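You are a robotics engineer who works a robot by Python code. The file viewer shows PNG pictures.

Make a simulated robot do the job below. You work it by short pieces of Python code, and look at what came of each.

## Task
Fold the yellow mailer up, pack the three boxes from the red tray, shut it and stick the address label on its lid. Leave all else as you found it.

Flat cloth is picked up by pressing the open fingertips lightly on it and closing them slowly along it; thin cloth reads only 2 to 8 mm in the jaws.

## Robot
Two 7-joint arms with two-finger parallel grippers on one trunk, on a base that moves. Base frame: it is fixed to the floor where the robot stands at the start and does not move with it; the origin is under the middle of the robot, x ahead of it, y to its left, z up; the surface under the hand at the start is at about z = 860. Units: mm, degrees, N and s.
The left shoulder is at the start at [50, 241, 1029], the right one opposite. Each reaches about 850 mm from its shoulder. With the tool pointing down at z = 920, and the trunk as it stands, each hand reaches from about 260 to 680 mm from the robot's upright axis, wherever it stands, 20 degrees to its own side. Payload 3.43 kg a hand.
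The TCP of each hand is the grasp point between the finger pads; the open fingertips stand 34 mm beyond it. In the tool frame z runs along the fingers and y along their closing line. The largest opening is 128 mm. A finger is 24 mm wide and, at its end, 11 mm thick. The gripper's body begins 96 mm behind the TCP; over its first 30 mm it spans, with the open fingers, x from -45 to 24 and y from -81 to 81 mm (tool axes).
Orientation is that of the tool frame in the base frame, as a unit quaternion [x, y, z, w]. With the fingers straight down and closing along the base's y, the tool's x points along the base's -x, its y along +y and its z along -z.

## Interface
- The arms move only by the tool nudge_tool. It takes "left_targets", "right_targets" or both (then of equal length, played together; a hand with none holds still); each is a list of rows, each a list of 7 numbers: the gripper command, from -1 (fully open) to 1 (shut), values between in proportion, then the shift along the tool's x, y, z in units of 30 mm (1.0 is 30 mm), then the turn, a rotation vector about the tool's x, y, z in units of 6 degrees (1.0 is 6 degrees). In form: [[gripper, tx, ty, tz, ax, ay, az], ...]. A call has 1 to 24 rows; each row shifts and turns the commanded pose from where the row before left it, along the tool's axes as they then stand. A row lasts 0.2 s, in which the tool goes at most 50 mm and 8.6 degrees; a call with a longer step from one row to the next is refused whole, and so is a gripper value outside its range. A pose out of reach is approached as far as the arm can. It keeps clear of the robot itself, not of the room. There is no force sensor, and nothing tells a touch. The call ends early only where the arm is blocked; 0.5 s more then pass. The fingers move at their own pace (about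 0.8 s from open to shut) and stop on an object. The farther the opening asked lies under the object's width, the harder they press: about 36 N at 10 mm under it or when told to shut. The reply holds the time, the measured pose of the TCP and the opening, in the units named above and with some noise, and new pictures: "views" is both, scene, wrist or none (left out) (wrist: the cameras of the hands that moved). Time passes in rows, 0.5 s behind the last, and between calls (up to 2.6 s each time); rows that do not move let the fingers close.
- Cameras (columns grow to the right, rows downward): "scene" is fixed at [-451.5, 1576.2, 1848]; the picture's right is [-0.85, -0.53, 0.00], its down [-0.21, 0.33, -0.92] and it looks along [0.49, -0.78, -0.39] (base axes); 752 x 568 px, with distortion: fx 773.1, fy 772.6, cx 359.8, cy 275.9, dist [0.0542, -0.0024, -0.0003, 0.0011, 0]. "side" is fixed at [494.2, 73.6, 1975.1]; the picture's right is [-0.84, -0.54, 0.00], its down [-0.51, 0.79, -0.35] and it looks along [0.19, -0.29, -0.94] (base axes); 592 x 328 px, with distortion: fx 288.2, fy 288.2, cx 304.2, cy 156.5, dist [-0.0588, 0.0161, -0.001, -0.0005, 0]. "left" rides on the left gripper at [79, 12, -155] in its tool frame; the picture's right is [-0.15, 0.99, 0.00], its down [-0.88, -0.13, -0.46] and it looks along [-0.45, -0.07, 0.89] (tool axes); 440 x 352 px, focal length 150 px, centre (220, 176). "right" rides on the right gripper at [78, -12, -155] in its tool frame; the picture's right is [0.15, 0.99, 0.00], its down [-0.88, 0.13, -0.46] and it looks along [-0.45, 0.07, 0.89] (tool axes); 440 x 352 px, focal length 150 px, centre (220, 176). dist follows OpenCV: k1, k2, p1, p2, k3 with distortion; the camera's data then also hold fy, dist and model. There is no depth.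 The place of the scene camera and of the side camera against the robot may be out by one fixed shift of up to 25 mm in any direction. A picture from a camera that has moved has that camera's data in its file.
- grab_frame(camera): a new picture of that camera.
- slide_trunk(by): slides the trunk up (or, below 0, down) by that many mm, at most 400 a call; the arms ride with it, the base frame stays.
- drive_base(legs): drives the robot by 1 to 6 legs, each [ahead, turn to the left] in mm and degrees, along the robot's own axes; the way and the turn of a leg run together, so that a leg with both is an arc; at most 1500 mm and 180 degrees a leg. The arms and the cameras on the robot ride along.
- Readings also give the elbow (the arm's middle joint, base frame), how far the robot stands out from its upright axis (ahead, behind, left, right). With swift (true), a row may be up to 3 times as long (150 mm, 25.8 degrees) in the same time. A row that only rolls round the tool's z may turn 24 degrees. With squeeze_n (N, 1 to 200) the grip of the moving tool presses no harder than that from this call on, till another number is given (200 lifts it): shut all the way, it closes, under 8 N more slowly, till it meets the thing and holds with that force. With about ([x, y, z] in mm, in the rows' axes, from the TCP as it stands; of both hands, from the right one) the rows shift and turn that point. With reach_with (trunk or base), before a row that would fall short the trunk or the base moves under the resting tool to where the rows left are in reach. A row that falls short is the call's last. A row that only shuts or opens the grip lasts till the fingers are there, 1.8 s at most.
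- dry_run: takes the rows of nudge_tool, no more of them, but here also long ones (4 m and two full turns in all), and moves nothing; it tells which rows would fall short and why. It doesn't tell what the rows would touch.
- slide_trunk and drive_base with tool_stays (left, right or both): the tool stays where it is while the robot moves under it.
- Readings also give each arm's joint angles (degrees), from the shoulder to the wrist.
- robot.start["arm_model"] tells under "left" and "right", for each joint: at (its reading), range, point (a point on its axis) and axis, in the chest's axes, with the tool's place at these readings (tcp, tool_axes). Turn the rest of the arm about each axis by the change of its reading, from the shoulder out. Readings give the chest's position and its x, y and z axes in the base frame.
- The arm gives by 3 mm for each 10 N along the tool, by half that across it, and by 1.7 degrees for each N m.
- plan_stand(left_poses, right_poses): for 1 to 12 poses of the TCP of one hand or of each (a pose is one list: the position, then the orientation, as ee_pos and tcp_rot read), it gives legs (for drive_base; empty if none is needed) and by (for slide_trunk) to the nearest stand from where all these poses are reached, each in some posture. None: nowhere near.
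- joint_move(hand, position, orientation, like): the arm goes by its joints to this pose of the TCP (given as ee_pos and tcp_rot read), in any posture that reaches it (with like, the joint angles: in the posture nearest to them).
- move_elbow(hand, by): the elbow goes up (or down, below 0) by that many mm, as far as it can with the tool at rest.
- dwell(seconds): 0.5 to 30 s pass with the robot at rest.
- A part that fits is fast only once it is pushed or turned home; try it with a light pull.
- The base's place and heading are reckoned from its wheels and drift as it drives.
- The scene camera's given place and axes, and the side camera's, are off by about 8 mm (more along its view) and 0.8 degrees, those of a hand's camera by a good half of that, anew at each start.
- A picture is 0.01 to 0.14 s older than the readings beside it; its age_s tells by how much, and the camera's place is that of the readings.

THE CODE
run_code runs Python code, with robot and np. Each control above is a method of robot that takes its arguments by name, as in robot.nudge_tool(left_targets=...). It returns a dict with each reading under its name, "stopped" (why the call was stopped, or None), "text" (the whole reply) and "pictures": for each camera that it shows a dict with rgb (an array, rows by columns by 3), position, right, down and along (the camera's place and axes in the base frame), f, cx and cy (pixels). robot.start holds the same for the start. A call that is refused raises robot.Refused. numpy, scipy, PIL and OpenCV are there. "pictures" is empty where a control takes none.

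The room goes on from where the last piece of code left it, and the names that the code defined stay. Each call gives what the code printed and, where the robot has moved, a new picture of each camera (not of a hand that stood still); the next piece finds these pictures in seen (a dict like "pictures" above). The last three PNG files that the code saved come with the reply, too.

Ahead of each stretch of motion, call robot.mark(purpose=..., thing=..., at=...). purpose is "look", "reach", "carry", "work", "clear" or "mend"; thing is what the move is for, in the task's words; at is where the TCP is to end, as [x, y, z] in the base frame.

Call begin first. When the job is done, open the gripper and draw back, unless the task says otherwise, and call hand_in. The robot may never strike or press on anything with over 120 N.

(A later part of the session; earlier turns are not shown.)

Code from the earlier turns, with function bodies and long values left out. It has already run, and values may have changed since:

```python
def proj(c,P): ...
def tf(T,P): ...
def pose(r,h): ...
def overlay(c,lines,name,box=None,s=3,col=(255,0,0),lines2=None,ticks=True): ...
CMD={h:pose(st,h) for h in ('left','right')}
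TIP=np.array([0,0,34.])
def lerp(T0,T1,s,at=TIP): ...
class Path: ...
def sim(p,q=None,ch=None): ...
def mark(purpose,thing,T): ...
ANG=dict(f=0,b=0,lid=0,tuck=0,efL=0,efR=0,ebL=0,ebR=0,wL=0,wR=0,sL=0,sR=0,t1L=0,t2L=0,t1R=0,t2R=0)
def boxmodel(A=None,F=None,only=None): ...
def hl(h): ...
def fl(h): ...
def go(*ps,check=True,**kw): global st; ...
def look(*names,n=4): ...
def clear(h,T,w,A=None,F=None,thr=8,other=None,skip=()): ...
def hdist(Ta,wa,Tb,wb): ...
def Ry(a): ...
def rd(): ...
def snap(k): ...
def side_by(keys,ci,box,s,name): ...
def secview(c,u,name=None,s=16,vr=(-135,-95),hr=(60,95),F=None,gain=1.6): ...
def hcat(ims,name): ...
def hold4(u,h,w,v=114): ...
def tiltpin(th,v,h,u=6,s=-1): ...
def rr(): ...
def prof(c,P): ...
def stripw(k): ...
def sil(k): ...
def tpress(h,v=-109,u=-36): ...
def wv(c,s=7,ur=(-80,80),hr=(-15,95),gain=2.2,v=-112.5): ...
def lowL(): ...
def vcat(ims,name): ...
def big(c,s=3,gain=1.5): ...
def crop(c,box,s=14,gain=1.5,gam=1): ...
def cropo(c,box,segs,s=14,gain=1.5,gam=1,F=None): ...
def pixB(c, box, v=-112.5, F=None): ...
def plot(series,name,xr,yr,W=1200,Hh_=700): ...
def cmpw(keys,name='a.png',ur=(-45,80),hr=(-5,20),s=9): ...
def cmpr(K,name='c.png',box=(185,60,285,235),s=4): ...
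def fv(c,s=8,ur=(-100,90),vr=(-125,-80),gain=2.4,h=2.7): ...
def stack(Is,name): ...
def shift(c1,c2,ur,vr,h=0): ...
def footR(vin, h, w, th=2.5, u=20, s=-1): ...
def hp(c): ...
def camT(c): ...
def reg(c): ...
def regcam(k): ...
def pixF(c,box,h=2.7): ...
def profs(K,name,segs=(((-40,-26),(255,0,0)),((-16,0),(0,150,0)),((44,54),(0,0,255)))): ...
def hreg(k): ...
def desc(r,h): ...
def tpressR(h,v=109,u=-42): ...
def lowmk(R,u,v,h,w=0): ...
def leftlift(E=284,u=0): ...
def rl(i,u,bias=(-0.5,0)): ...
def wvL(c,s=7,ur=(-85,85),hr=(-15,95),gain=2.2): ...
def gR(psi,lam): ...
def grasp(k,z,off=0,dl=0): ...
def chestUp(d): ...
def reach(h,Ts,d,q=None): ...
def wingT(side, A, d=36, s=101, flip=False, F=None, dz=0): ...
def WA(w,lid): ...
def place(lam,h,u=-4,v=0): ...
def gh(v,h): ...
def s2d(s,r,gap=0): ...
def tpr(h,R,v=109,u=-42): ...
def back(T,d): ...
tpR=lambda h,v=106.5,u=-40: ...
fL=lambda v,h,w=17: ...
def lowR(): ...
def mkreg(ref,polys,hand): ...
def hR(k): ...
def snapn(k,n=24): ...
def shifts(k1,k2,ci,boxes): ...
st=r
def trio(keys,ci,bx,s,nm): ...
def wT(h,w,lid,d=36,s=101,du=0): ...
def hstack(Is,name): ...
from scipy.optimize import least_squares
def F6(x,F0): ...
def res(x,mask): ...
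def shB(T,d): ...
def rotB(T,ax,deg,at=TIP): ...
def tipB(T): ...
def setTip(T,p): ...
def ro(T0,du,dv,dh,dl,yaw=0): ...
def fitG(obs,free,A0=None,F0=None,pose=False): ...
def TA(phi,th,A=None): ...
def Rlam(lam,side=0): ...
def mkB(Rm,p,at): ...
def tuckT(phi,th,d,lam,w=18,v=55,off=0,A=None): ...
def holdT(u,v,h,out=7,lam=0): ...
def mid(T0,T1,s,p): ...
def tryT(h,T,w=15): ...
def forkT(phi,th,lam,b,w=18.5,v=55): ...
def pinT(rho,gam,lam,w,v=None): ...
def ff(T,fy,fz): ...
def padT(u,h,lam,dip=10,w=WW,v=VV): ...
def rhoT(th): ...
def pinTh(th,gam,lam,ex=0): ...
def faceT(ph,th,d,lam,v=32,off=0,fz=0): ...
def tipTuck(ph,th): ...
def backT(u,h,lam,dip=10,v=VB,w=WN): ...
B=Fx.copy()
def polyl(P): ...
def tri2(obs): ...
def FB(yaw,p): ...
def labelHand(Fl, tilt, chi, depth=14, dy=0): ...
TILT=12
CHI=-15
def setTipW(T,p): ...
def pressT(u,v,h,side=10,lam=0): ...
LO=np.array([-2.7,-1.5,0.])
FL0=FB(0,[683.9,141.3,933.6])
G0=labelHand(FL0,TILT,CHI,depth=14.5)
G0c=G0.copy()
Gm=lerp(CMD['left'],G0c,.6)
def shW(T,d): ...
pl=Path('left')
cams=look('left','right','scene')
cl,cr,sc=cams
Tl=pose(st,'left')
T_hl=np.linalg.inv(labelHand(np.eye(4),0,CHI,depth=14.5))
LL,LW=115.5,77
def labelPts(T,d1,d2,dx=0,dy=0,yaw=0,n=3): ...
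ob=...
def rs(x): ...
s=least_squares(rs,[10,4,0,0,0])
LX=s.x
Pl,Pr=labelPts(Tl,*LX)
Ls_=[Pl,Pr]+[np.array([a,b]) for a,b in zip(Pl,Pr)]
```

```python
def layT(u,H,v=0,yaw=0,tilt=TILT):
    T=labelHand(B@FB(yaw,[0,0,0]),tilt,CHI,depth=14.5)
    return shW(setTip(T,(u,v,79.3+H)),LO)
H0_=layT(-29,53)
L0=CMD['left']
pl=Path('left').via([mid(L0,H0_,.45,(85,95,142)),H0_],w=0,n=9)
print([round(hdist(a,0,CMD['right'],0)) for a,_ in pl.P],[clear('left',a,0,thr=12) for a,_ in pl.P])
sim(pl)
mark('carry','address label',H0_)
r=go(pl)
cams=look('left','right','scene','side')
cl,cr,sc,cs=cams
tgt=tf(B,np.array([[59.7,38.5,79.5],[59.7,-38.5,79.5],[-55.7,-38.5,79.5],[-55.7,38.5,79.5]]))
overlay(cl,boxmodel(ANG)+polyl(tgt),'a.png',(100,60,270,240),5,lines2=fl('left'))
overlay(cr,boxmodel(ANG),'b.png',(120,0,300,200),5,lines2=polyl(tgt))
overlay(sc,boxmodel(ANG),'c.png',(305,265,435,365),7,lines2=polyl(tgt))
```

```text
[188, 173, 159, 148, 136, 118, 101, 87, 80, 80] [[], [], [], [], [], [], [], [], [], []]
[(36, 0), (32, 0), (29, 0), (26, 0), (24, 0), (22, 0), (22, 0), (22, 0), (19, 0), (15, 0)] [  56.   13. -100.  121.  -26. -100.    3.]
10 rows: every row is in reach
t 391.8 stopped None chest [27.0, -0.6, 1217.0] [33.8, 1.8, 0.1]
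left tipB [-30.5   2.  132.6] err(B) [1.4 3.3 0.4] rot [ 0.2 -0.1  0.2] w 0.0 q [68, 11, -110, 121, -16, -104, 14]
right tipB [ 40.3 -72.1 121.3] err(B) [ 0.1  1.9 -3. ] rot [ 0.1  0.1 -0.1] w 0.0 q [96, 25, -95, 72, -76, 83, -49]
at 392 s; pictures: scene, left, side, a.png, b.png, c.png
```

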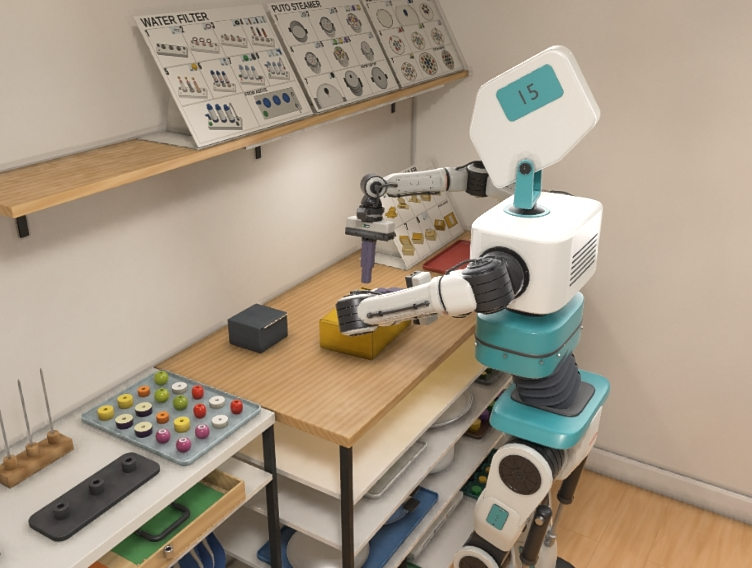

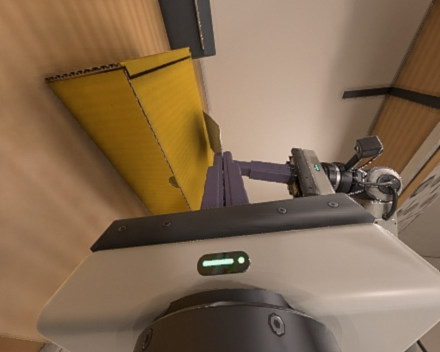

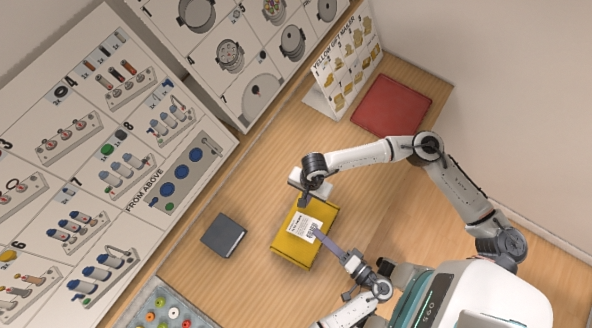

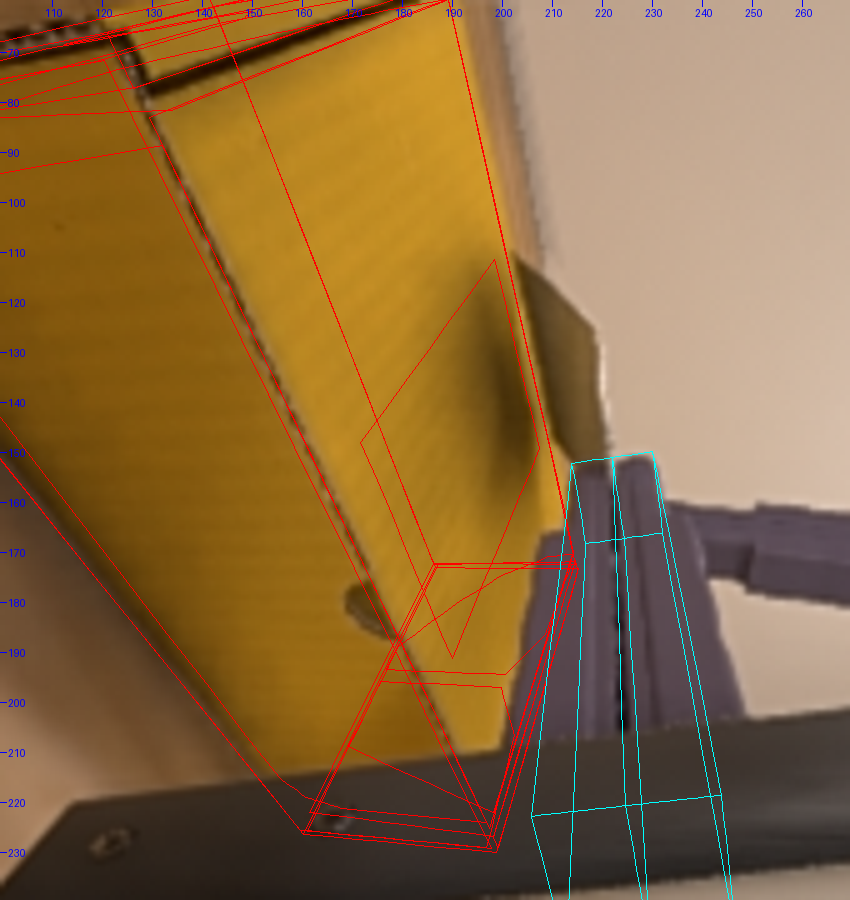

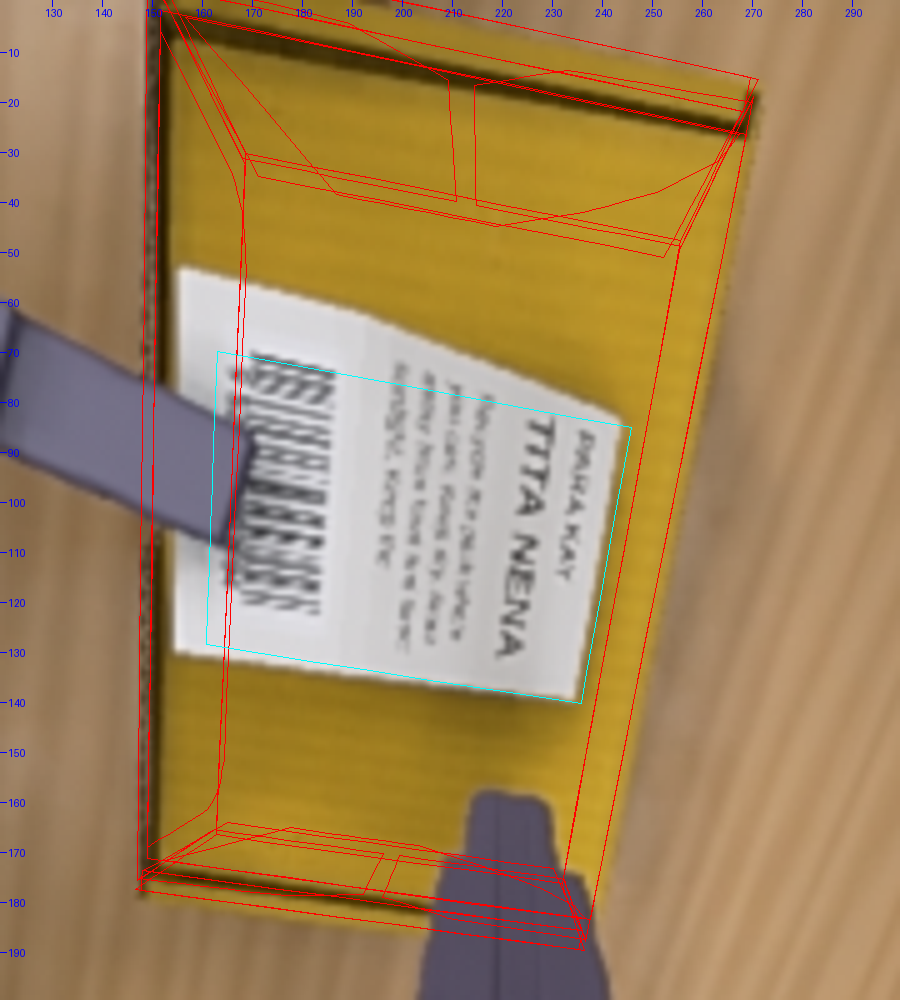

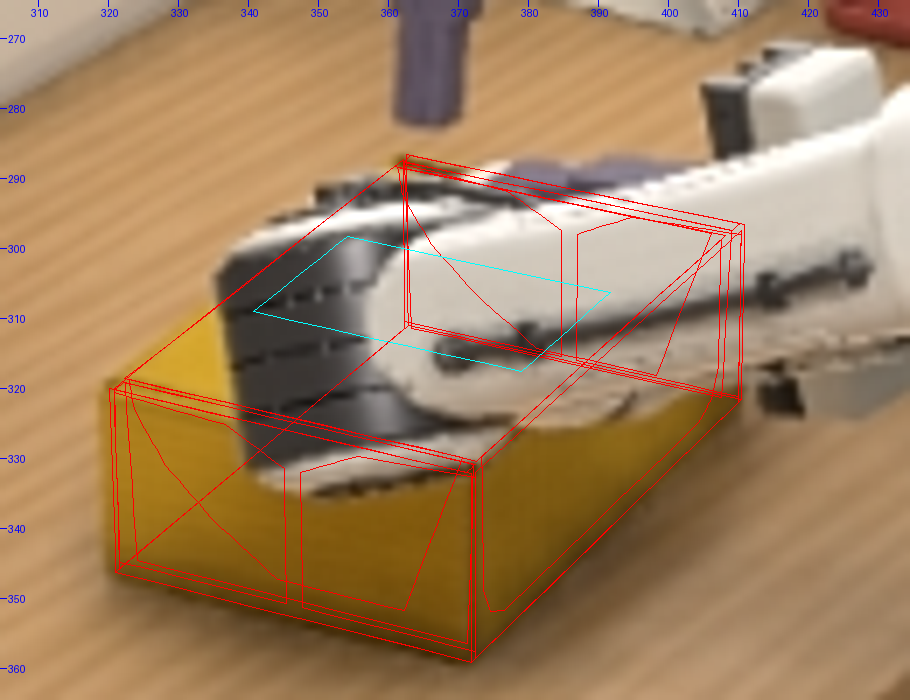

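```python
print(st['left_elbow'])
RO=np.array([0.3,-1.9,2.8])
LO=np.array([-1.2,-3.3,0.])
pl=Path('left')
for u,H_ in [(-27.5,46),(-32.5,36),(-36.5,27),(-38.3,21)]: pl.to(layT(u,H_),0,n=1)
pl.wait(3)
pr=Path('right')
for u,v,h,sd in [(39,-66,121,9),(41,-50,118,7),(42,-30,112,4),(44,-10,103,2),(44,0,92,0),(44,0,82,0),(44,0,76,0)]: pr.to(pressT(u,v,h,side=sd),0,n=1)
print([round(hdist(a[0],0,b[0],0)) for a,b in zip(pl.P,pr.P)],[[x for x in clear('left',a,0,thr=12) if 'HAND' not in x] for a,_ in pl.P[:4]])
sim(pl);sim(pr)
q=reach('left',[p[0] for p in pl.P[:4]],0)[1]
print(np.round(q))
```

```text
[358.9, 281.2, 1100.7]
[72, 70, 69, 68, 64, 62, 61] [[], [], [], ['tip-lid 11', 'shaft-f 11', 'shaft-lid 11', 'shaft-tuck 11']]
[(13, 0), (13, 0), (14, 0), (15, 0), (16, 0), (17, 0), (18, 0)] [  51.   13. -101.  117.  -31.  -97.    3.]
[(31, 0), (31, 0), (30, 0), (30, 0), (30, 0), (31, 0), (31, 0)] [  95.    8. -101.   62.  -81.   84.  -42.]
[ 22.  13. -76. 117. -47. -79. -19.]
at 392 s; pictures: none, as the robot has not moved
```

```python
mark('carry','address label',pl.P[-1][0])
r=go(pl,pr)
cams=look('left','right','side')
cl,cr,cs=cams
overlay(cl,[],'a.png',(130,60,290,220),6)
overlay(cr,[],'b.png',(110,60,290,230),5.5,lines2=polyl(tgt))
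overlay(cs,[],'c.png',(260,180,360,280),9,lines2=polyl(tgt))
```

```text
7 rows: every row is in reach
t 393.3 stopped None chest [26.5, -0.7, 1217.2] [33.8, 1.7, 0.1]
left tipB [-37.7  -1.8 100.2] err(B) [ 2.1  1.4 -0.1] rot [ 0.1  0.  -0. ] w 0.0 q [65, 10, -113, 117, -20, -103, 17]
right tipB [44.4  0.5 81.4] err(B) [0.1 2.4 2.6] rot [-0.1 -0.1  0. ] w 0.0 q [94, 7, -100, 62, -82, 84, -42]
at 393 s; pictures: scene, right, left, side, a.png, b.png, c.png
```

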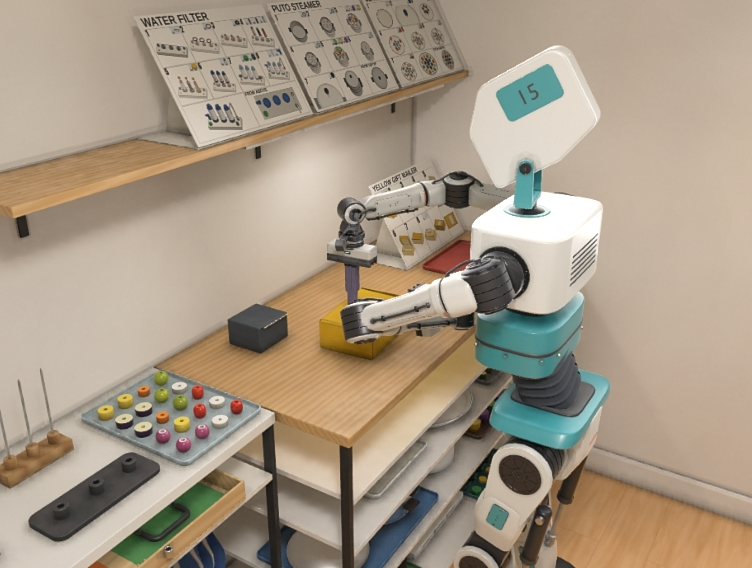

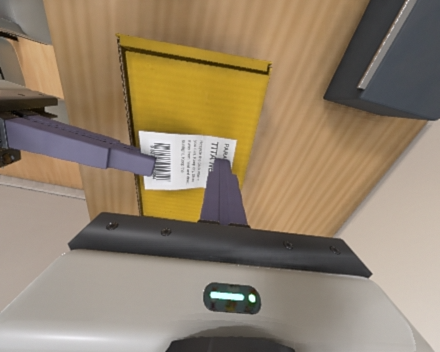

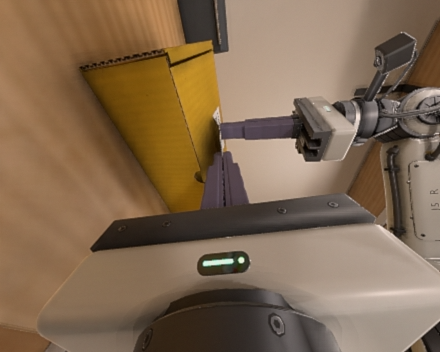

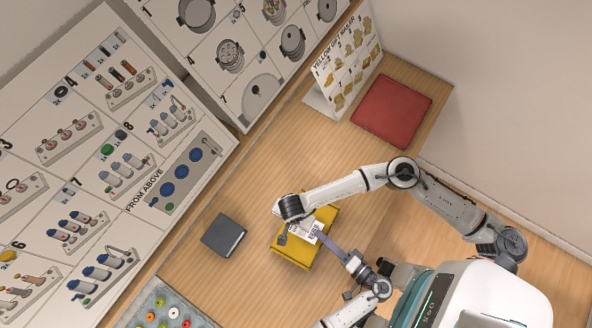

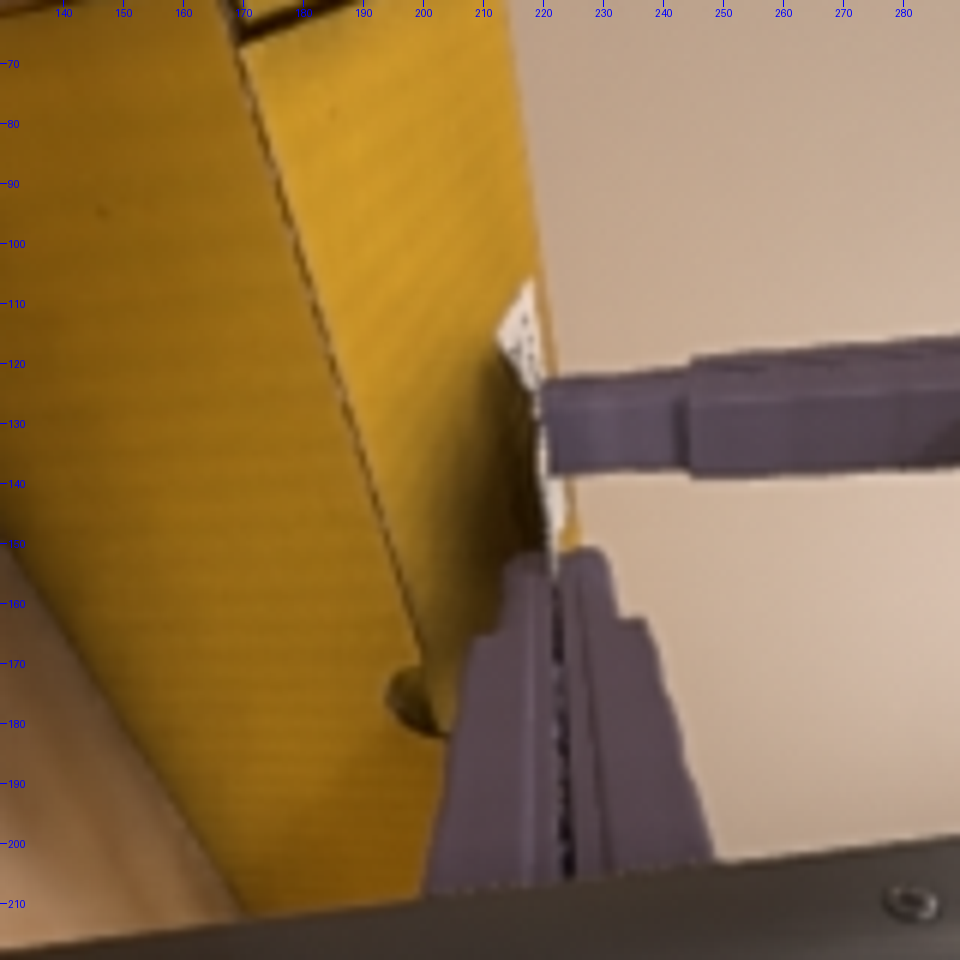

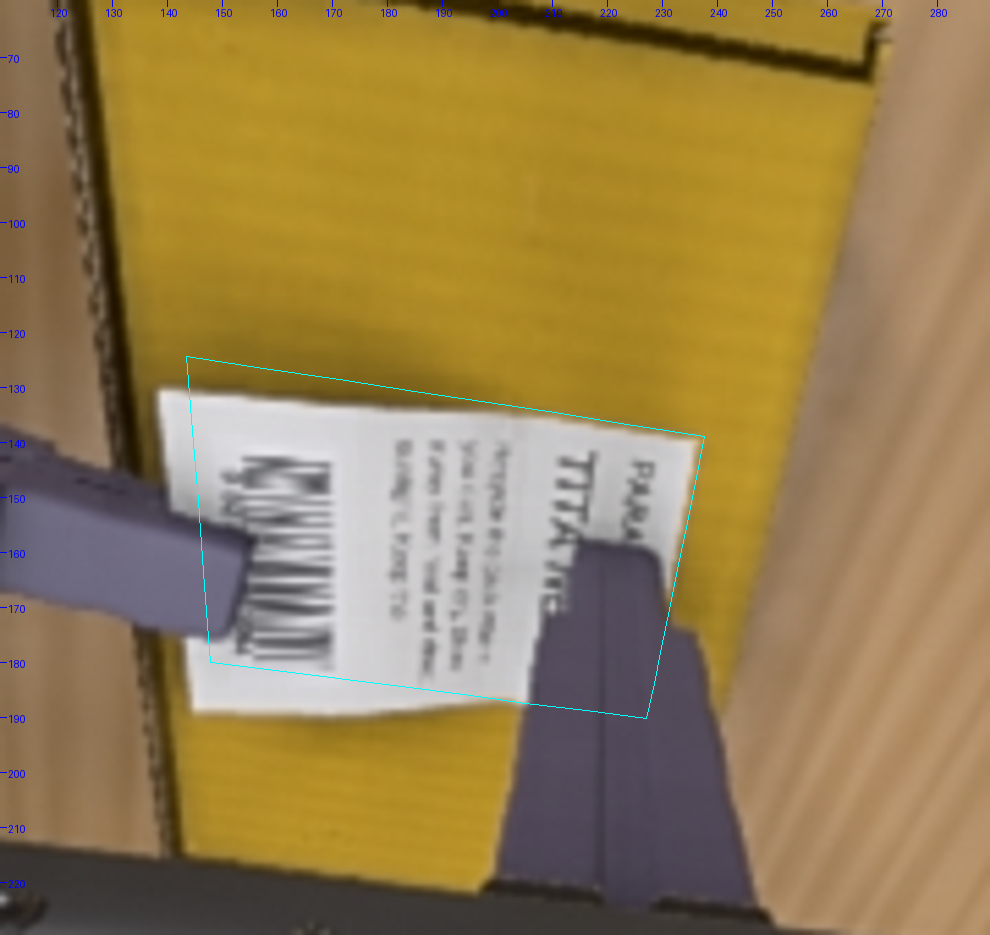

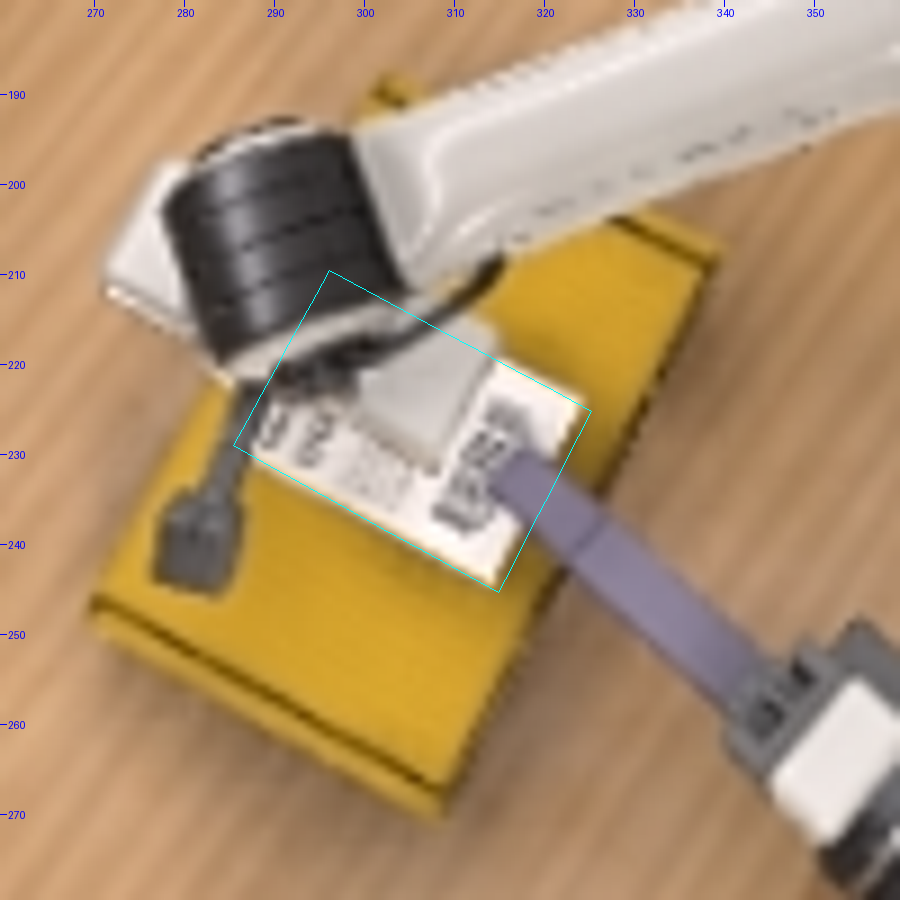

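```python
L0=CMD['left']
pl=Path('left').wait(1,8)
for d in [(-10,2,0),(-24,7,0.5),(-34,25,6),(-38,58,20)]: pl.to(shB(L0,d),8,n=1)
LR=shB(rotB(L0,(0,1,0),10),(-30,150,75))
pl.via([shB(rotB(L0,(0,1,0),4),(-36,105,46)),LR],w=60,n=4)
print([[x for x in clear('left',a,w,thr=4) if 'HAND' not in x] for a,w in pl.P])
mark('clear','address label',LR)
r=go(pl)
cams=look('left','right','scene')
cl,cr,sc=cams
overlay(cl,[],'a.png',(60,100,300,260),4)
overlay(cr,[],'b.png',(110,60,290,230),5.5,lines2=polyl(tgt))
overlay(sc,[],'c.png',(305,265,435,365),7)
```

```text
[[], [], [], [], [], [], [], [], []]
9 rows: left hand would fall short: row 5, 8, 9 (row 5: the arm would meet the robot's body; short by 17.0 mm and 0.0 degrees; the last pose is in reach with the trunk moved by -250.0 mm; with reach_with the robot looks for a place from which the rows are in reach)
NOT RUN
at 393 s; pictures: scene, side, a.png, b.png, c.png
```

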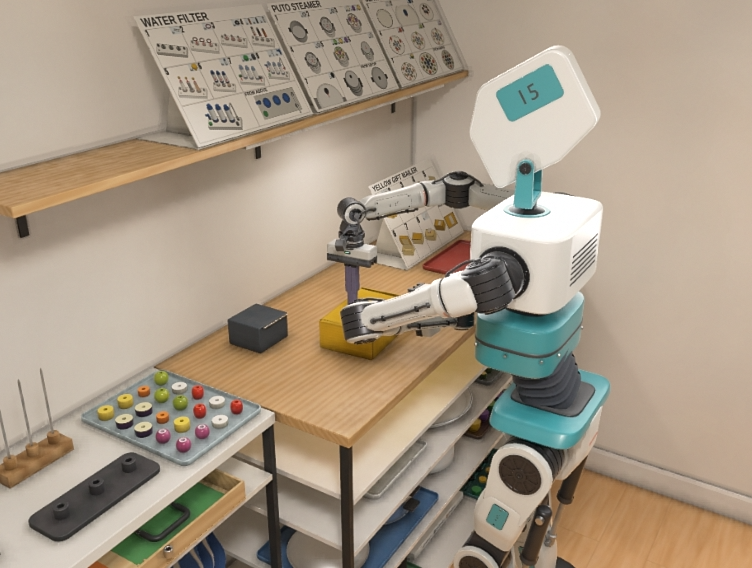

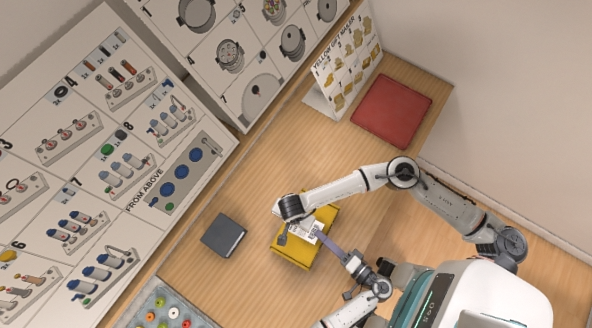

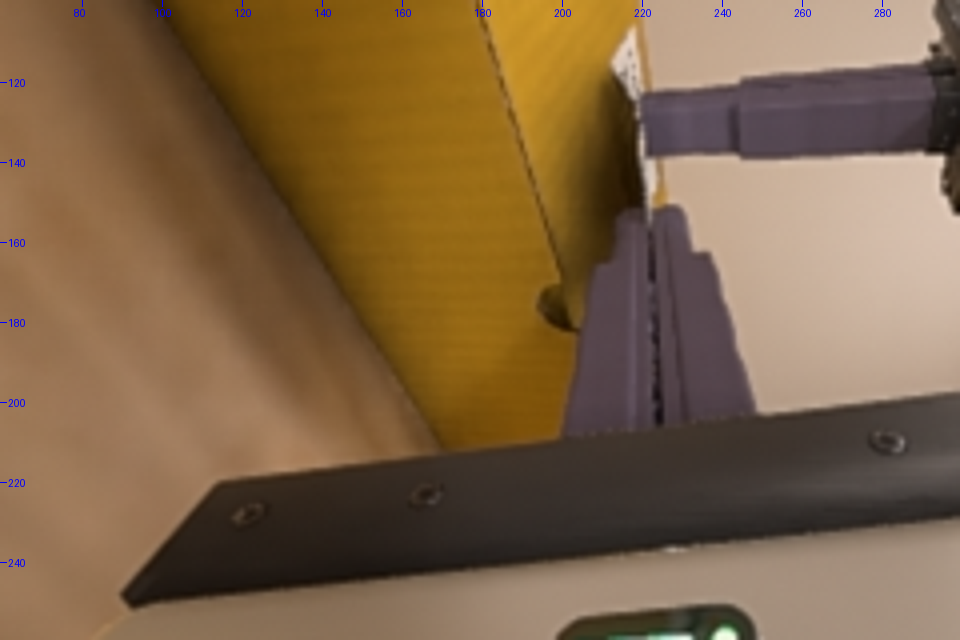

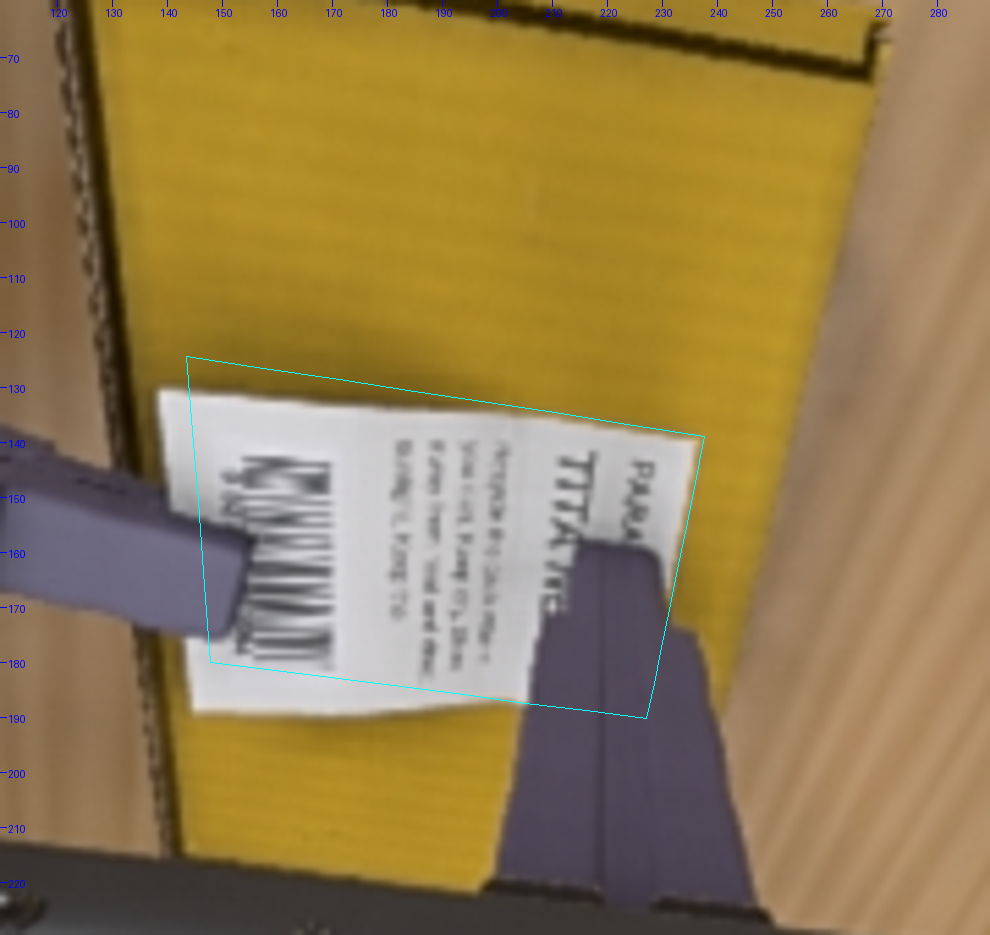

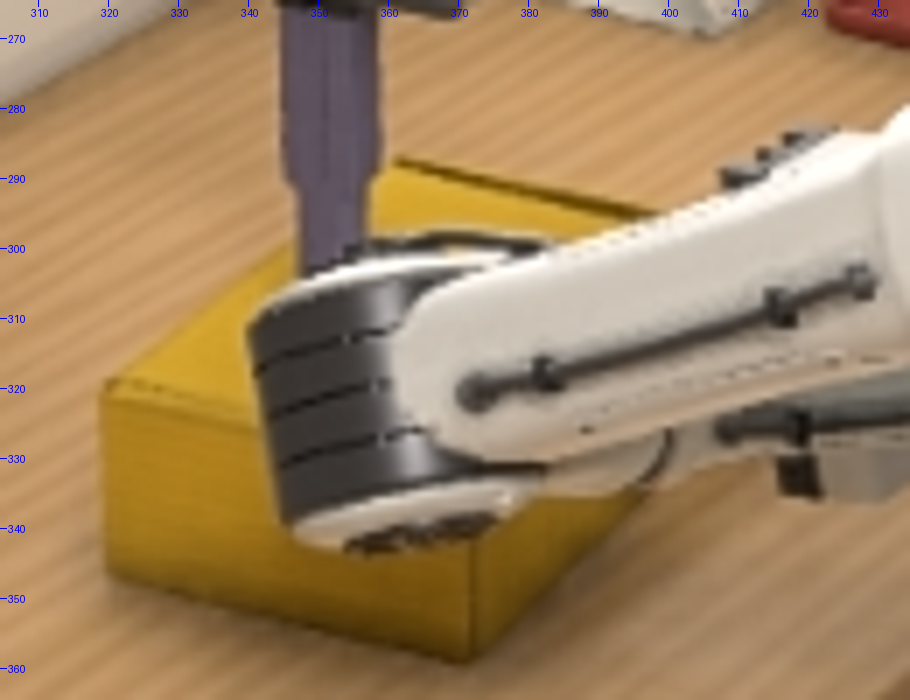

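```python
pl=Path('left').wait(1,8)
for d in [(-10,2,0),(-24,6,0.5),(-25,30,4),(-12,68,14)]: pl.to(shB(L0,d),8,n=1)
LR=shB(rotB(L0,(0,1,0),16),(50,195,65))
pl.via([shB(rotB(L0,(0,1,0),6),(14,125,34)),LR],w=90,n=5)
print([[x for x in clear('left',a,w,thr=4) if 'HAND' not in x] for a,w in pl.P],np.round(tf(LR,TIP)))
mark('clear','address label',LR)
r=go(pl)
cams=look('left','right','scene')
cl,cr,sc=cams
overlay(cr,[],'b.png',(110,60,290,230),5.5,lines2=polyl(tgt))
overlay(sc,[],'c.png',(305,265,435,365),7)
```

```text
[[], [], [], [], [], [], [], [], [], [], []] [ 530.  154. 1025.]
11 rows: every row is in reach
t 396.8 stopped None chest [26.8, -1.2, 1218.7] [33.8, 1.8, 0.1]
left tipB [ 11.9 192.5 165.8] err(B) [1.8 0.7 0.7] rot [ 0.3 -0.   0.3] w 90.1 q [81, 60, -100, 143, 10, -72, 6]
right tipB [44.4  0.5 81.3] err(B) [-0.   2.4  2.5] rot [-0.2 -0.   0. ] w 0.0 q [94, 7, -100, 62, -82, 84, -41]
at 397 s; pictures: scene, left, side, b.png, c.png
```

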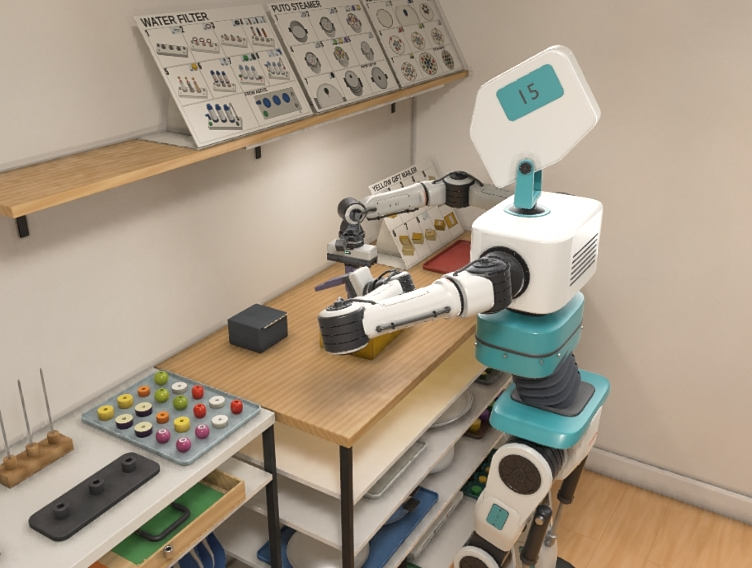

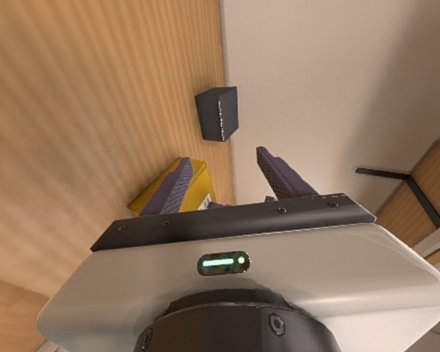

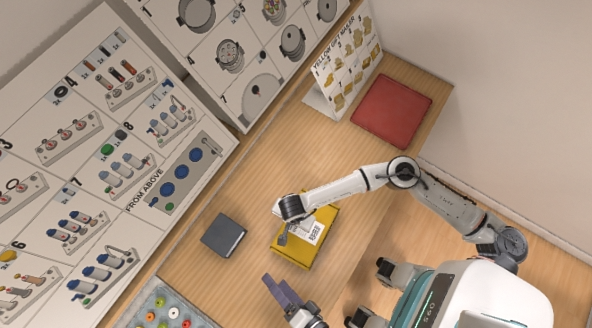

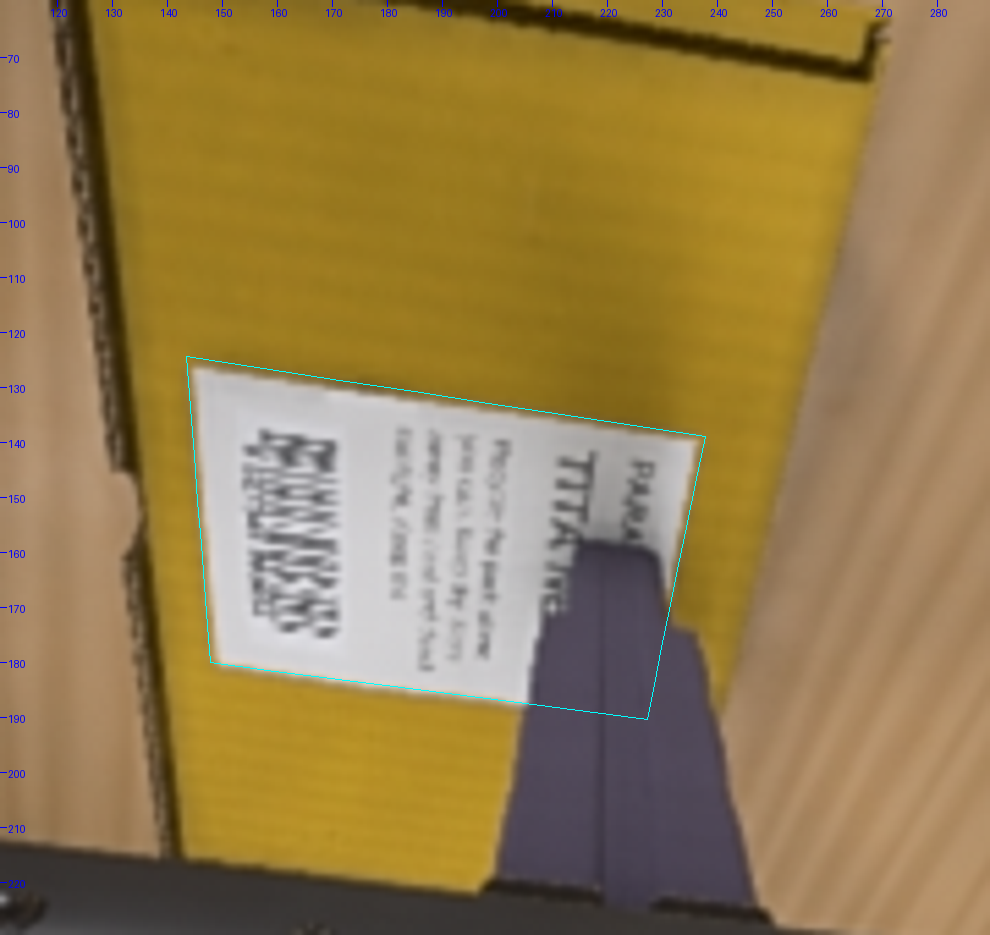

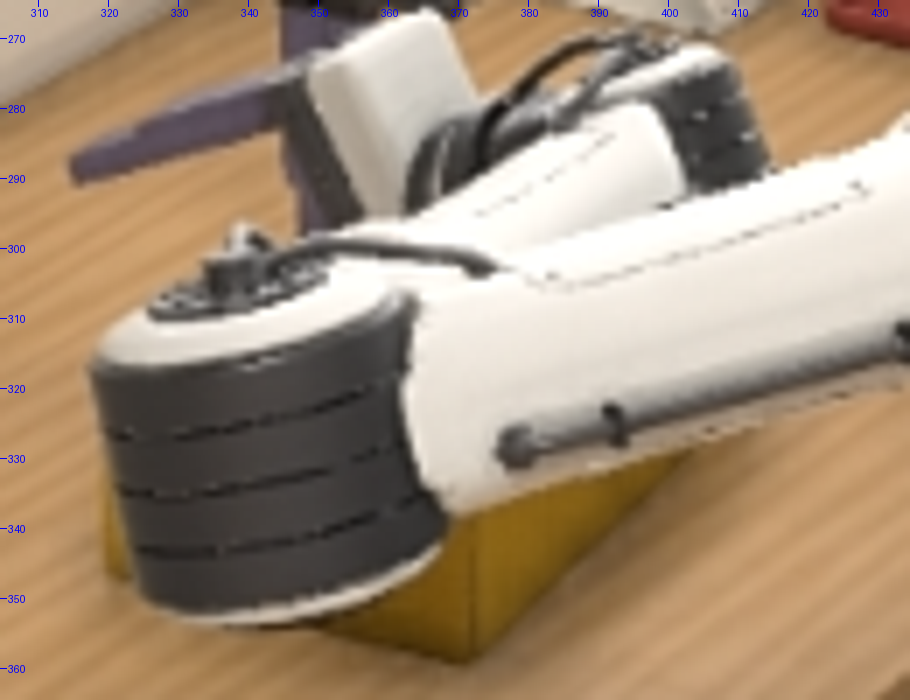

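```python
pr=Path('right')
for u,h in [(42,87),(22,91),(3,86),(2,76),(2,75.5),(2,75.5),(0,86),(-19,90),(-36,85),(-37,75.5),(-37,75),(-37,75)]: pr.to(pressT(u,0,h,side=0),0,n=1)
print(min(round(hdist(CMD['left'],90,b[0],0)) for b in pr.P))
mark('work','address label',pr.P[-1][0])
r=go(pr)
cams=look('right','side')
cr,cs=cams
overlay(cr,[],'b.png',(160,20,370,230),4.5,lines2=polyl(tgt))
```

```text
81
12 rows: every row is in reach
t 399.3 stopped None chest [27.4, 0.7, 1216.8] [33.8, 1.8, 0.1]
left tipB [ 11.9 192.6 165.4] err(B) [1.7 0.8 0.2] rot [ 0.2 -0.   0.3] w 90.1 q [81, 60, -99, 143, 10, -72, 6]
right tipB [-36.6   0.7  78. ] err(B) [-0.   2.6  0.2] rot [-0.2 -0.   0. ] w 0.0 q [97, 17, -102, 88, -83, 81, -25]
at 399 s; pictures: scene, right, side, b.png
```

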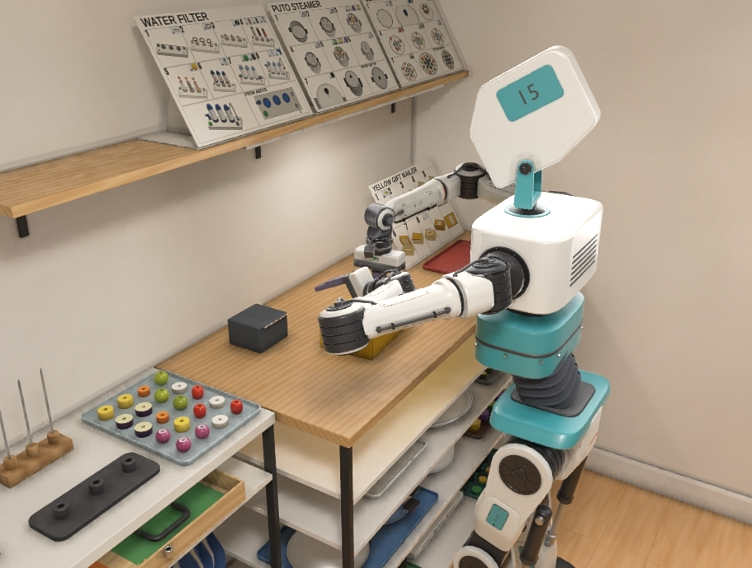

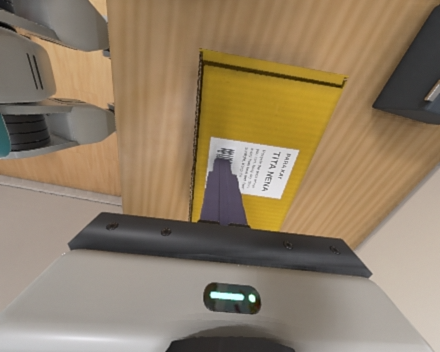

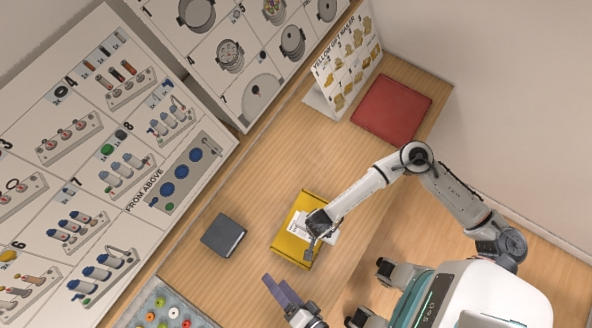

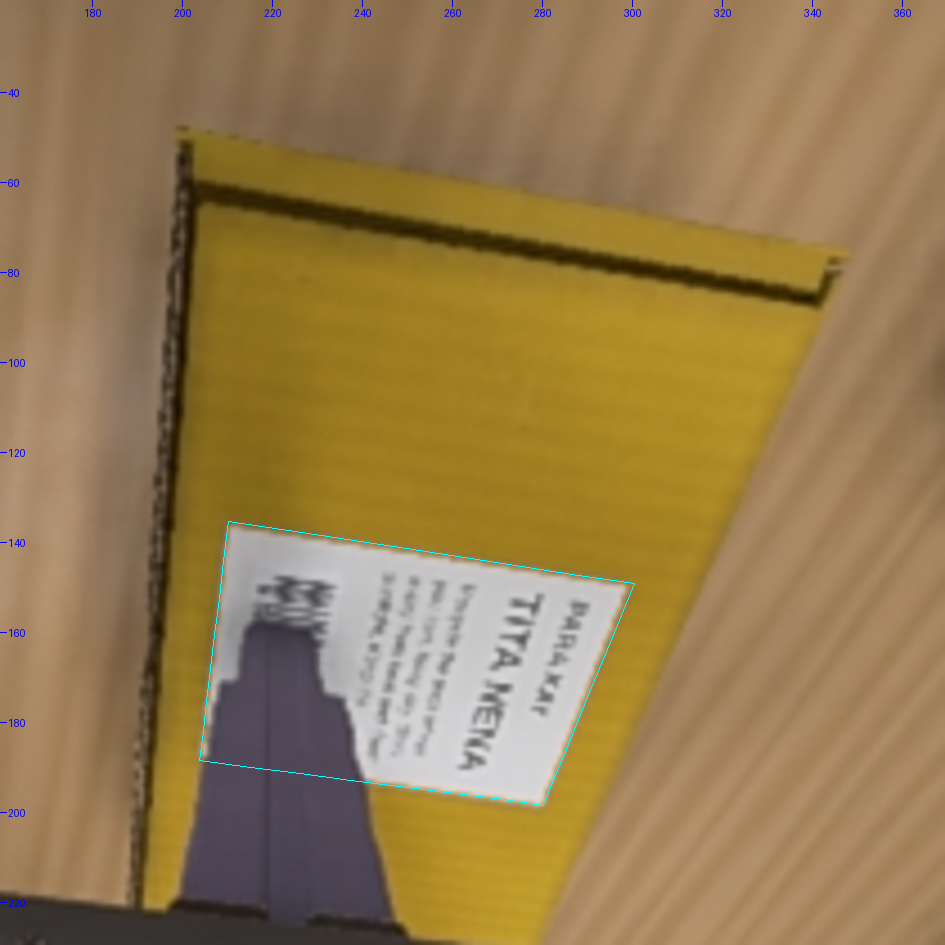

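```python
R0_=CMD['right'];L0=CMD['left']
RR=pressT(-45,-150,235,side=8)
pr=Path('right').to(shB(R0_,(0,0,16)),0,n=1).via([mid(R0_,RR,.25,(-38,-25,150)),RR],w=120,n=7)
LF=shB(rotB(L0,(0,1,0),22),(0,55,55))
pl=Path('left').to(LF,120,n=8)
print(min(round(hdist(a[0],a[1],b[0],b[1])) for a,b in zip(pl.P,pr.P)),np.round(tf(LF,TIP)),np.round(tf(RR,TIP)))
mark('clear','yellow mailer',RR)
r=go(pl,pr)
cams=look('left','right','scene','side')
cl,cr,sc,cs=cams
overlay(cs,[],'a.png',(255,175,360,280),9)
overlay(cr,[],'b.png',(150,0,370,170),4.5)
overlay(sc,[],'c.png',(305,265,435,365),7)
```

```text
87 [ 525.  209. 1080.] [ 505. -193. 1097.]
9 rows: every row is in reach
t 402.3 stopped None chest [27.9, -0.8, 1218.9] [33.8, 1.8, 0.1]
left tipB [ 13.9 247.4 220.3] err(B) [ 3.7  0.6 -0. ] rot [-0.   0.1  0.1] w 120.0 q [103, 69, -91, 132, 69, -67, -22]
right tipB [ -45.1 -149.5  236.6] err(B) [-0.4  2.5 -1.1] rot [-0.  -0.2 -0.2] w 120.2 q [109, 43, -91, 92, -70, 96, -44]
at 402 s; pictures: scene, right, left, side, a.png, b.png, c.png
```

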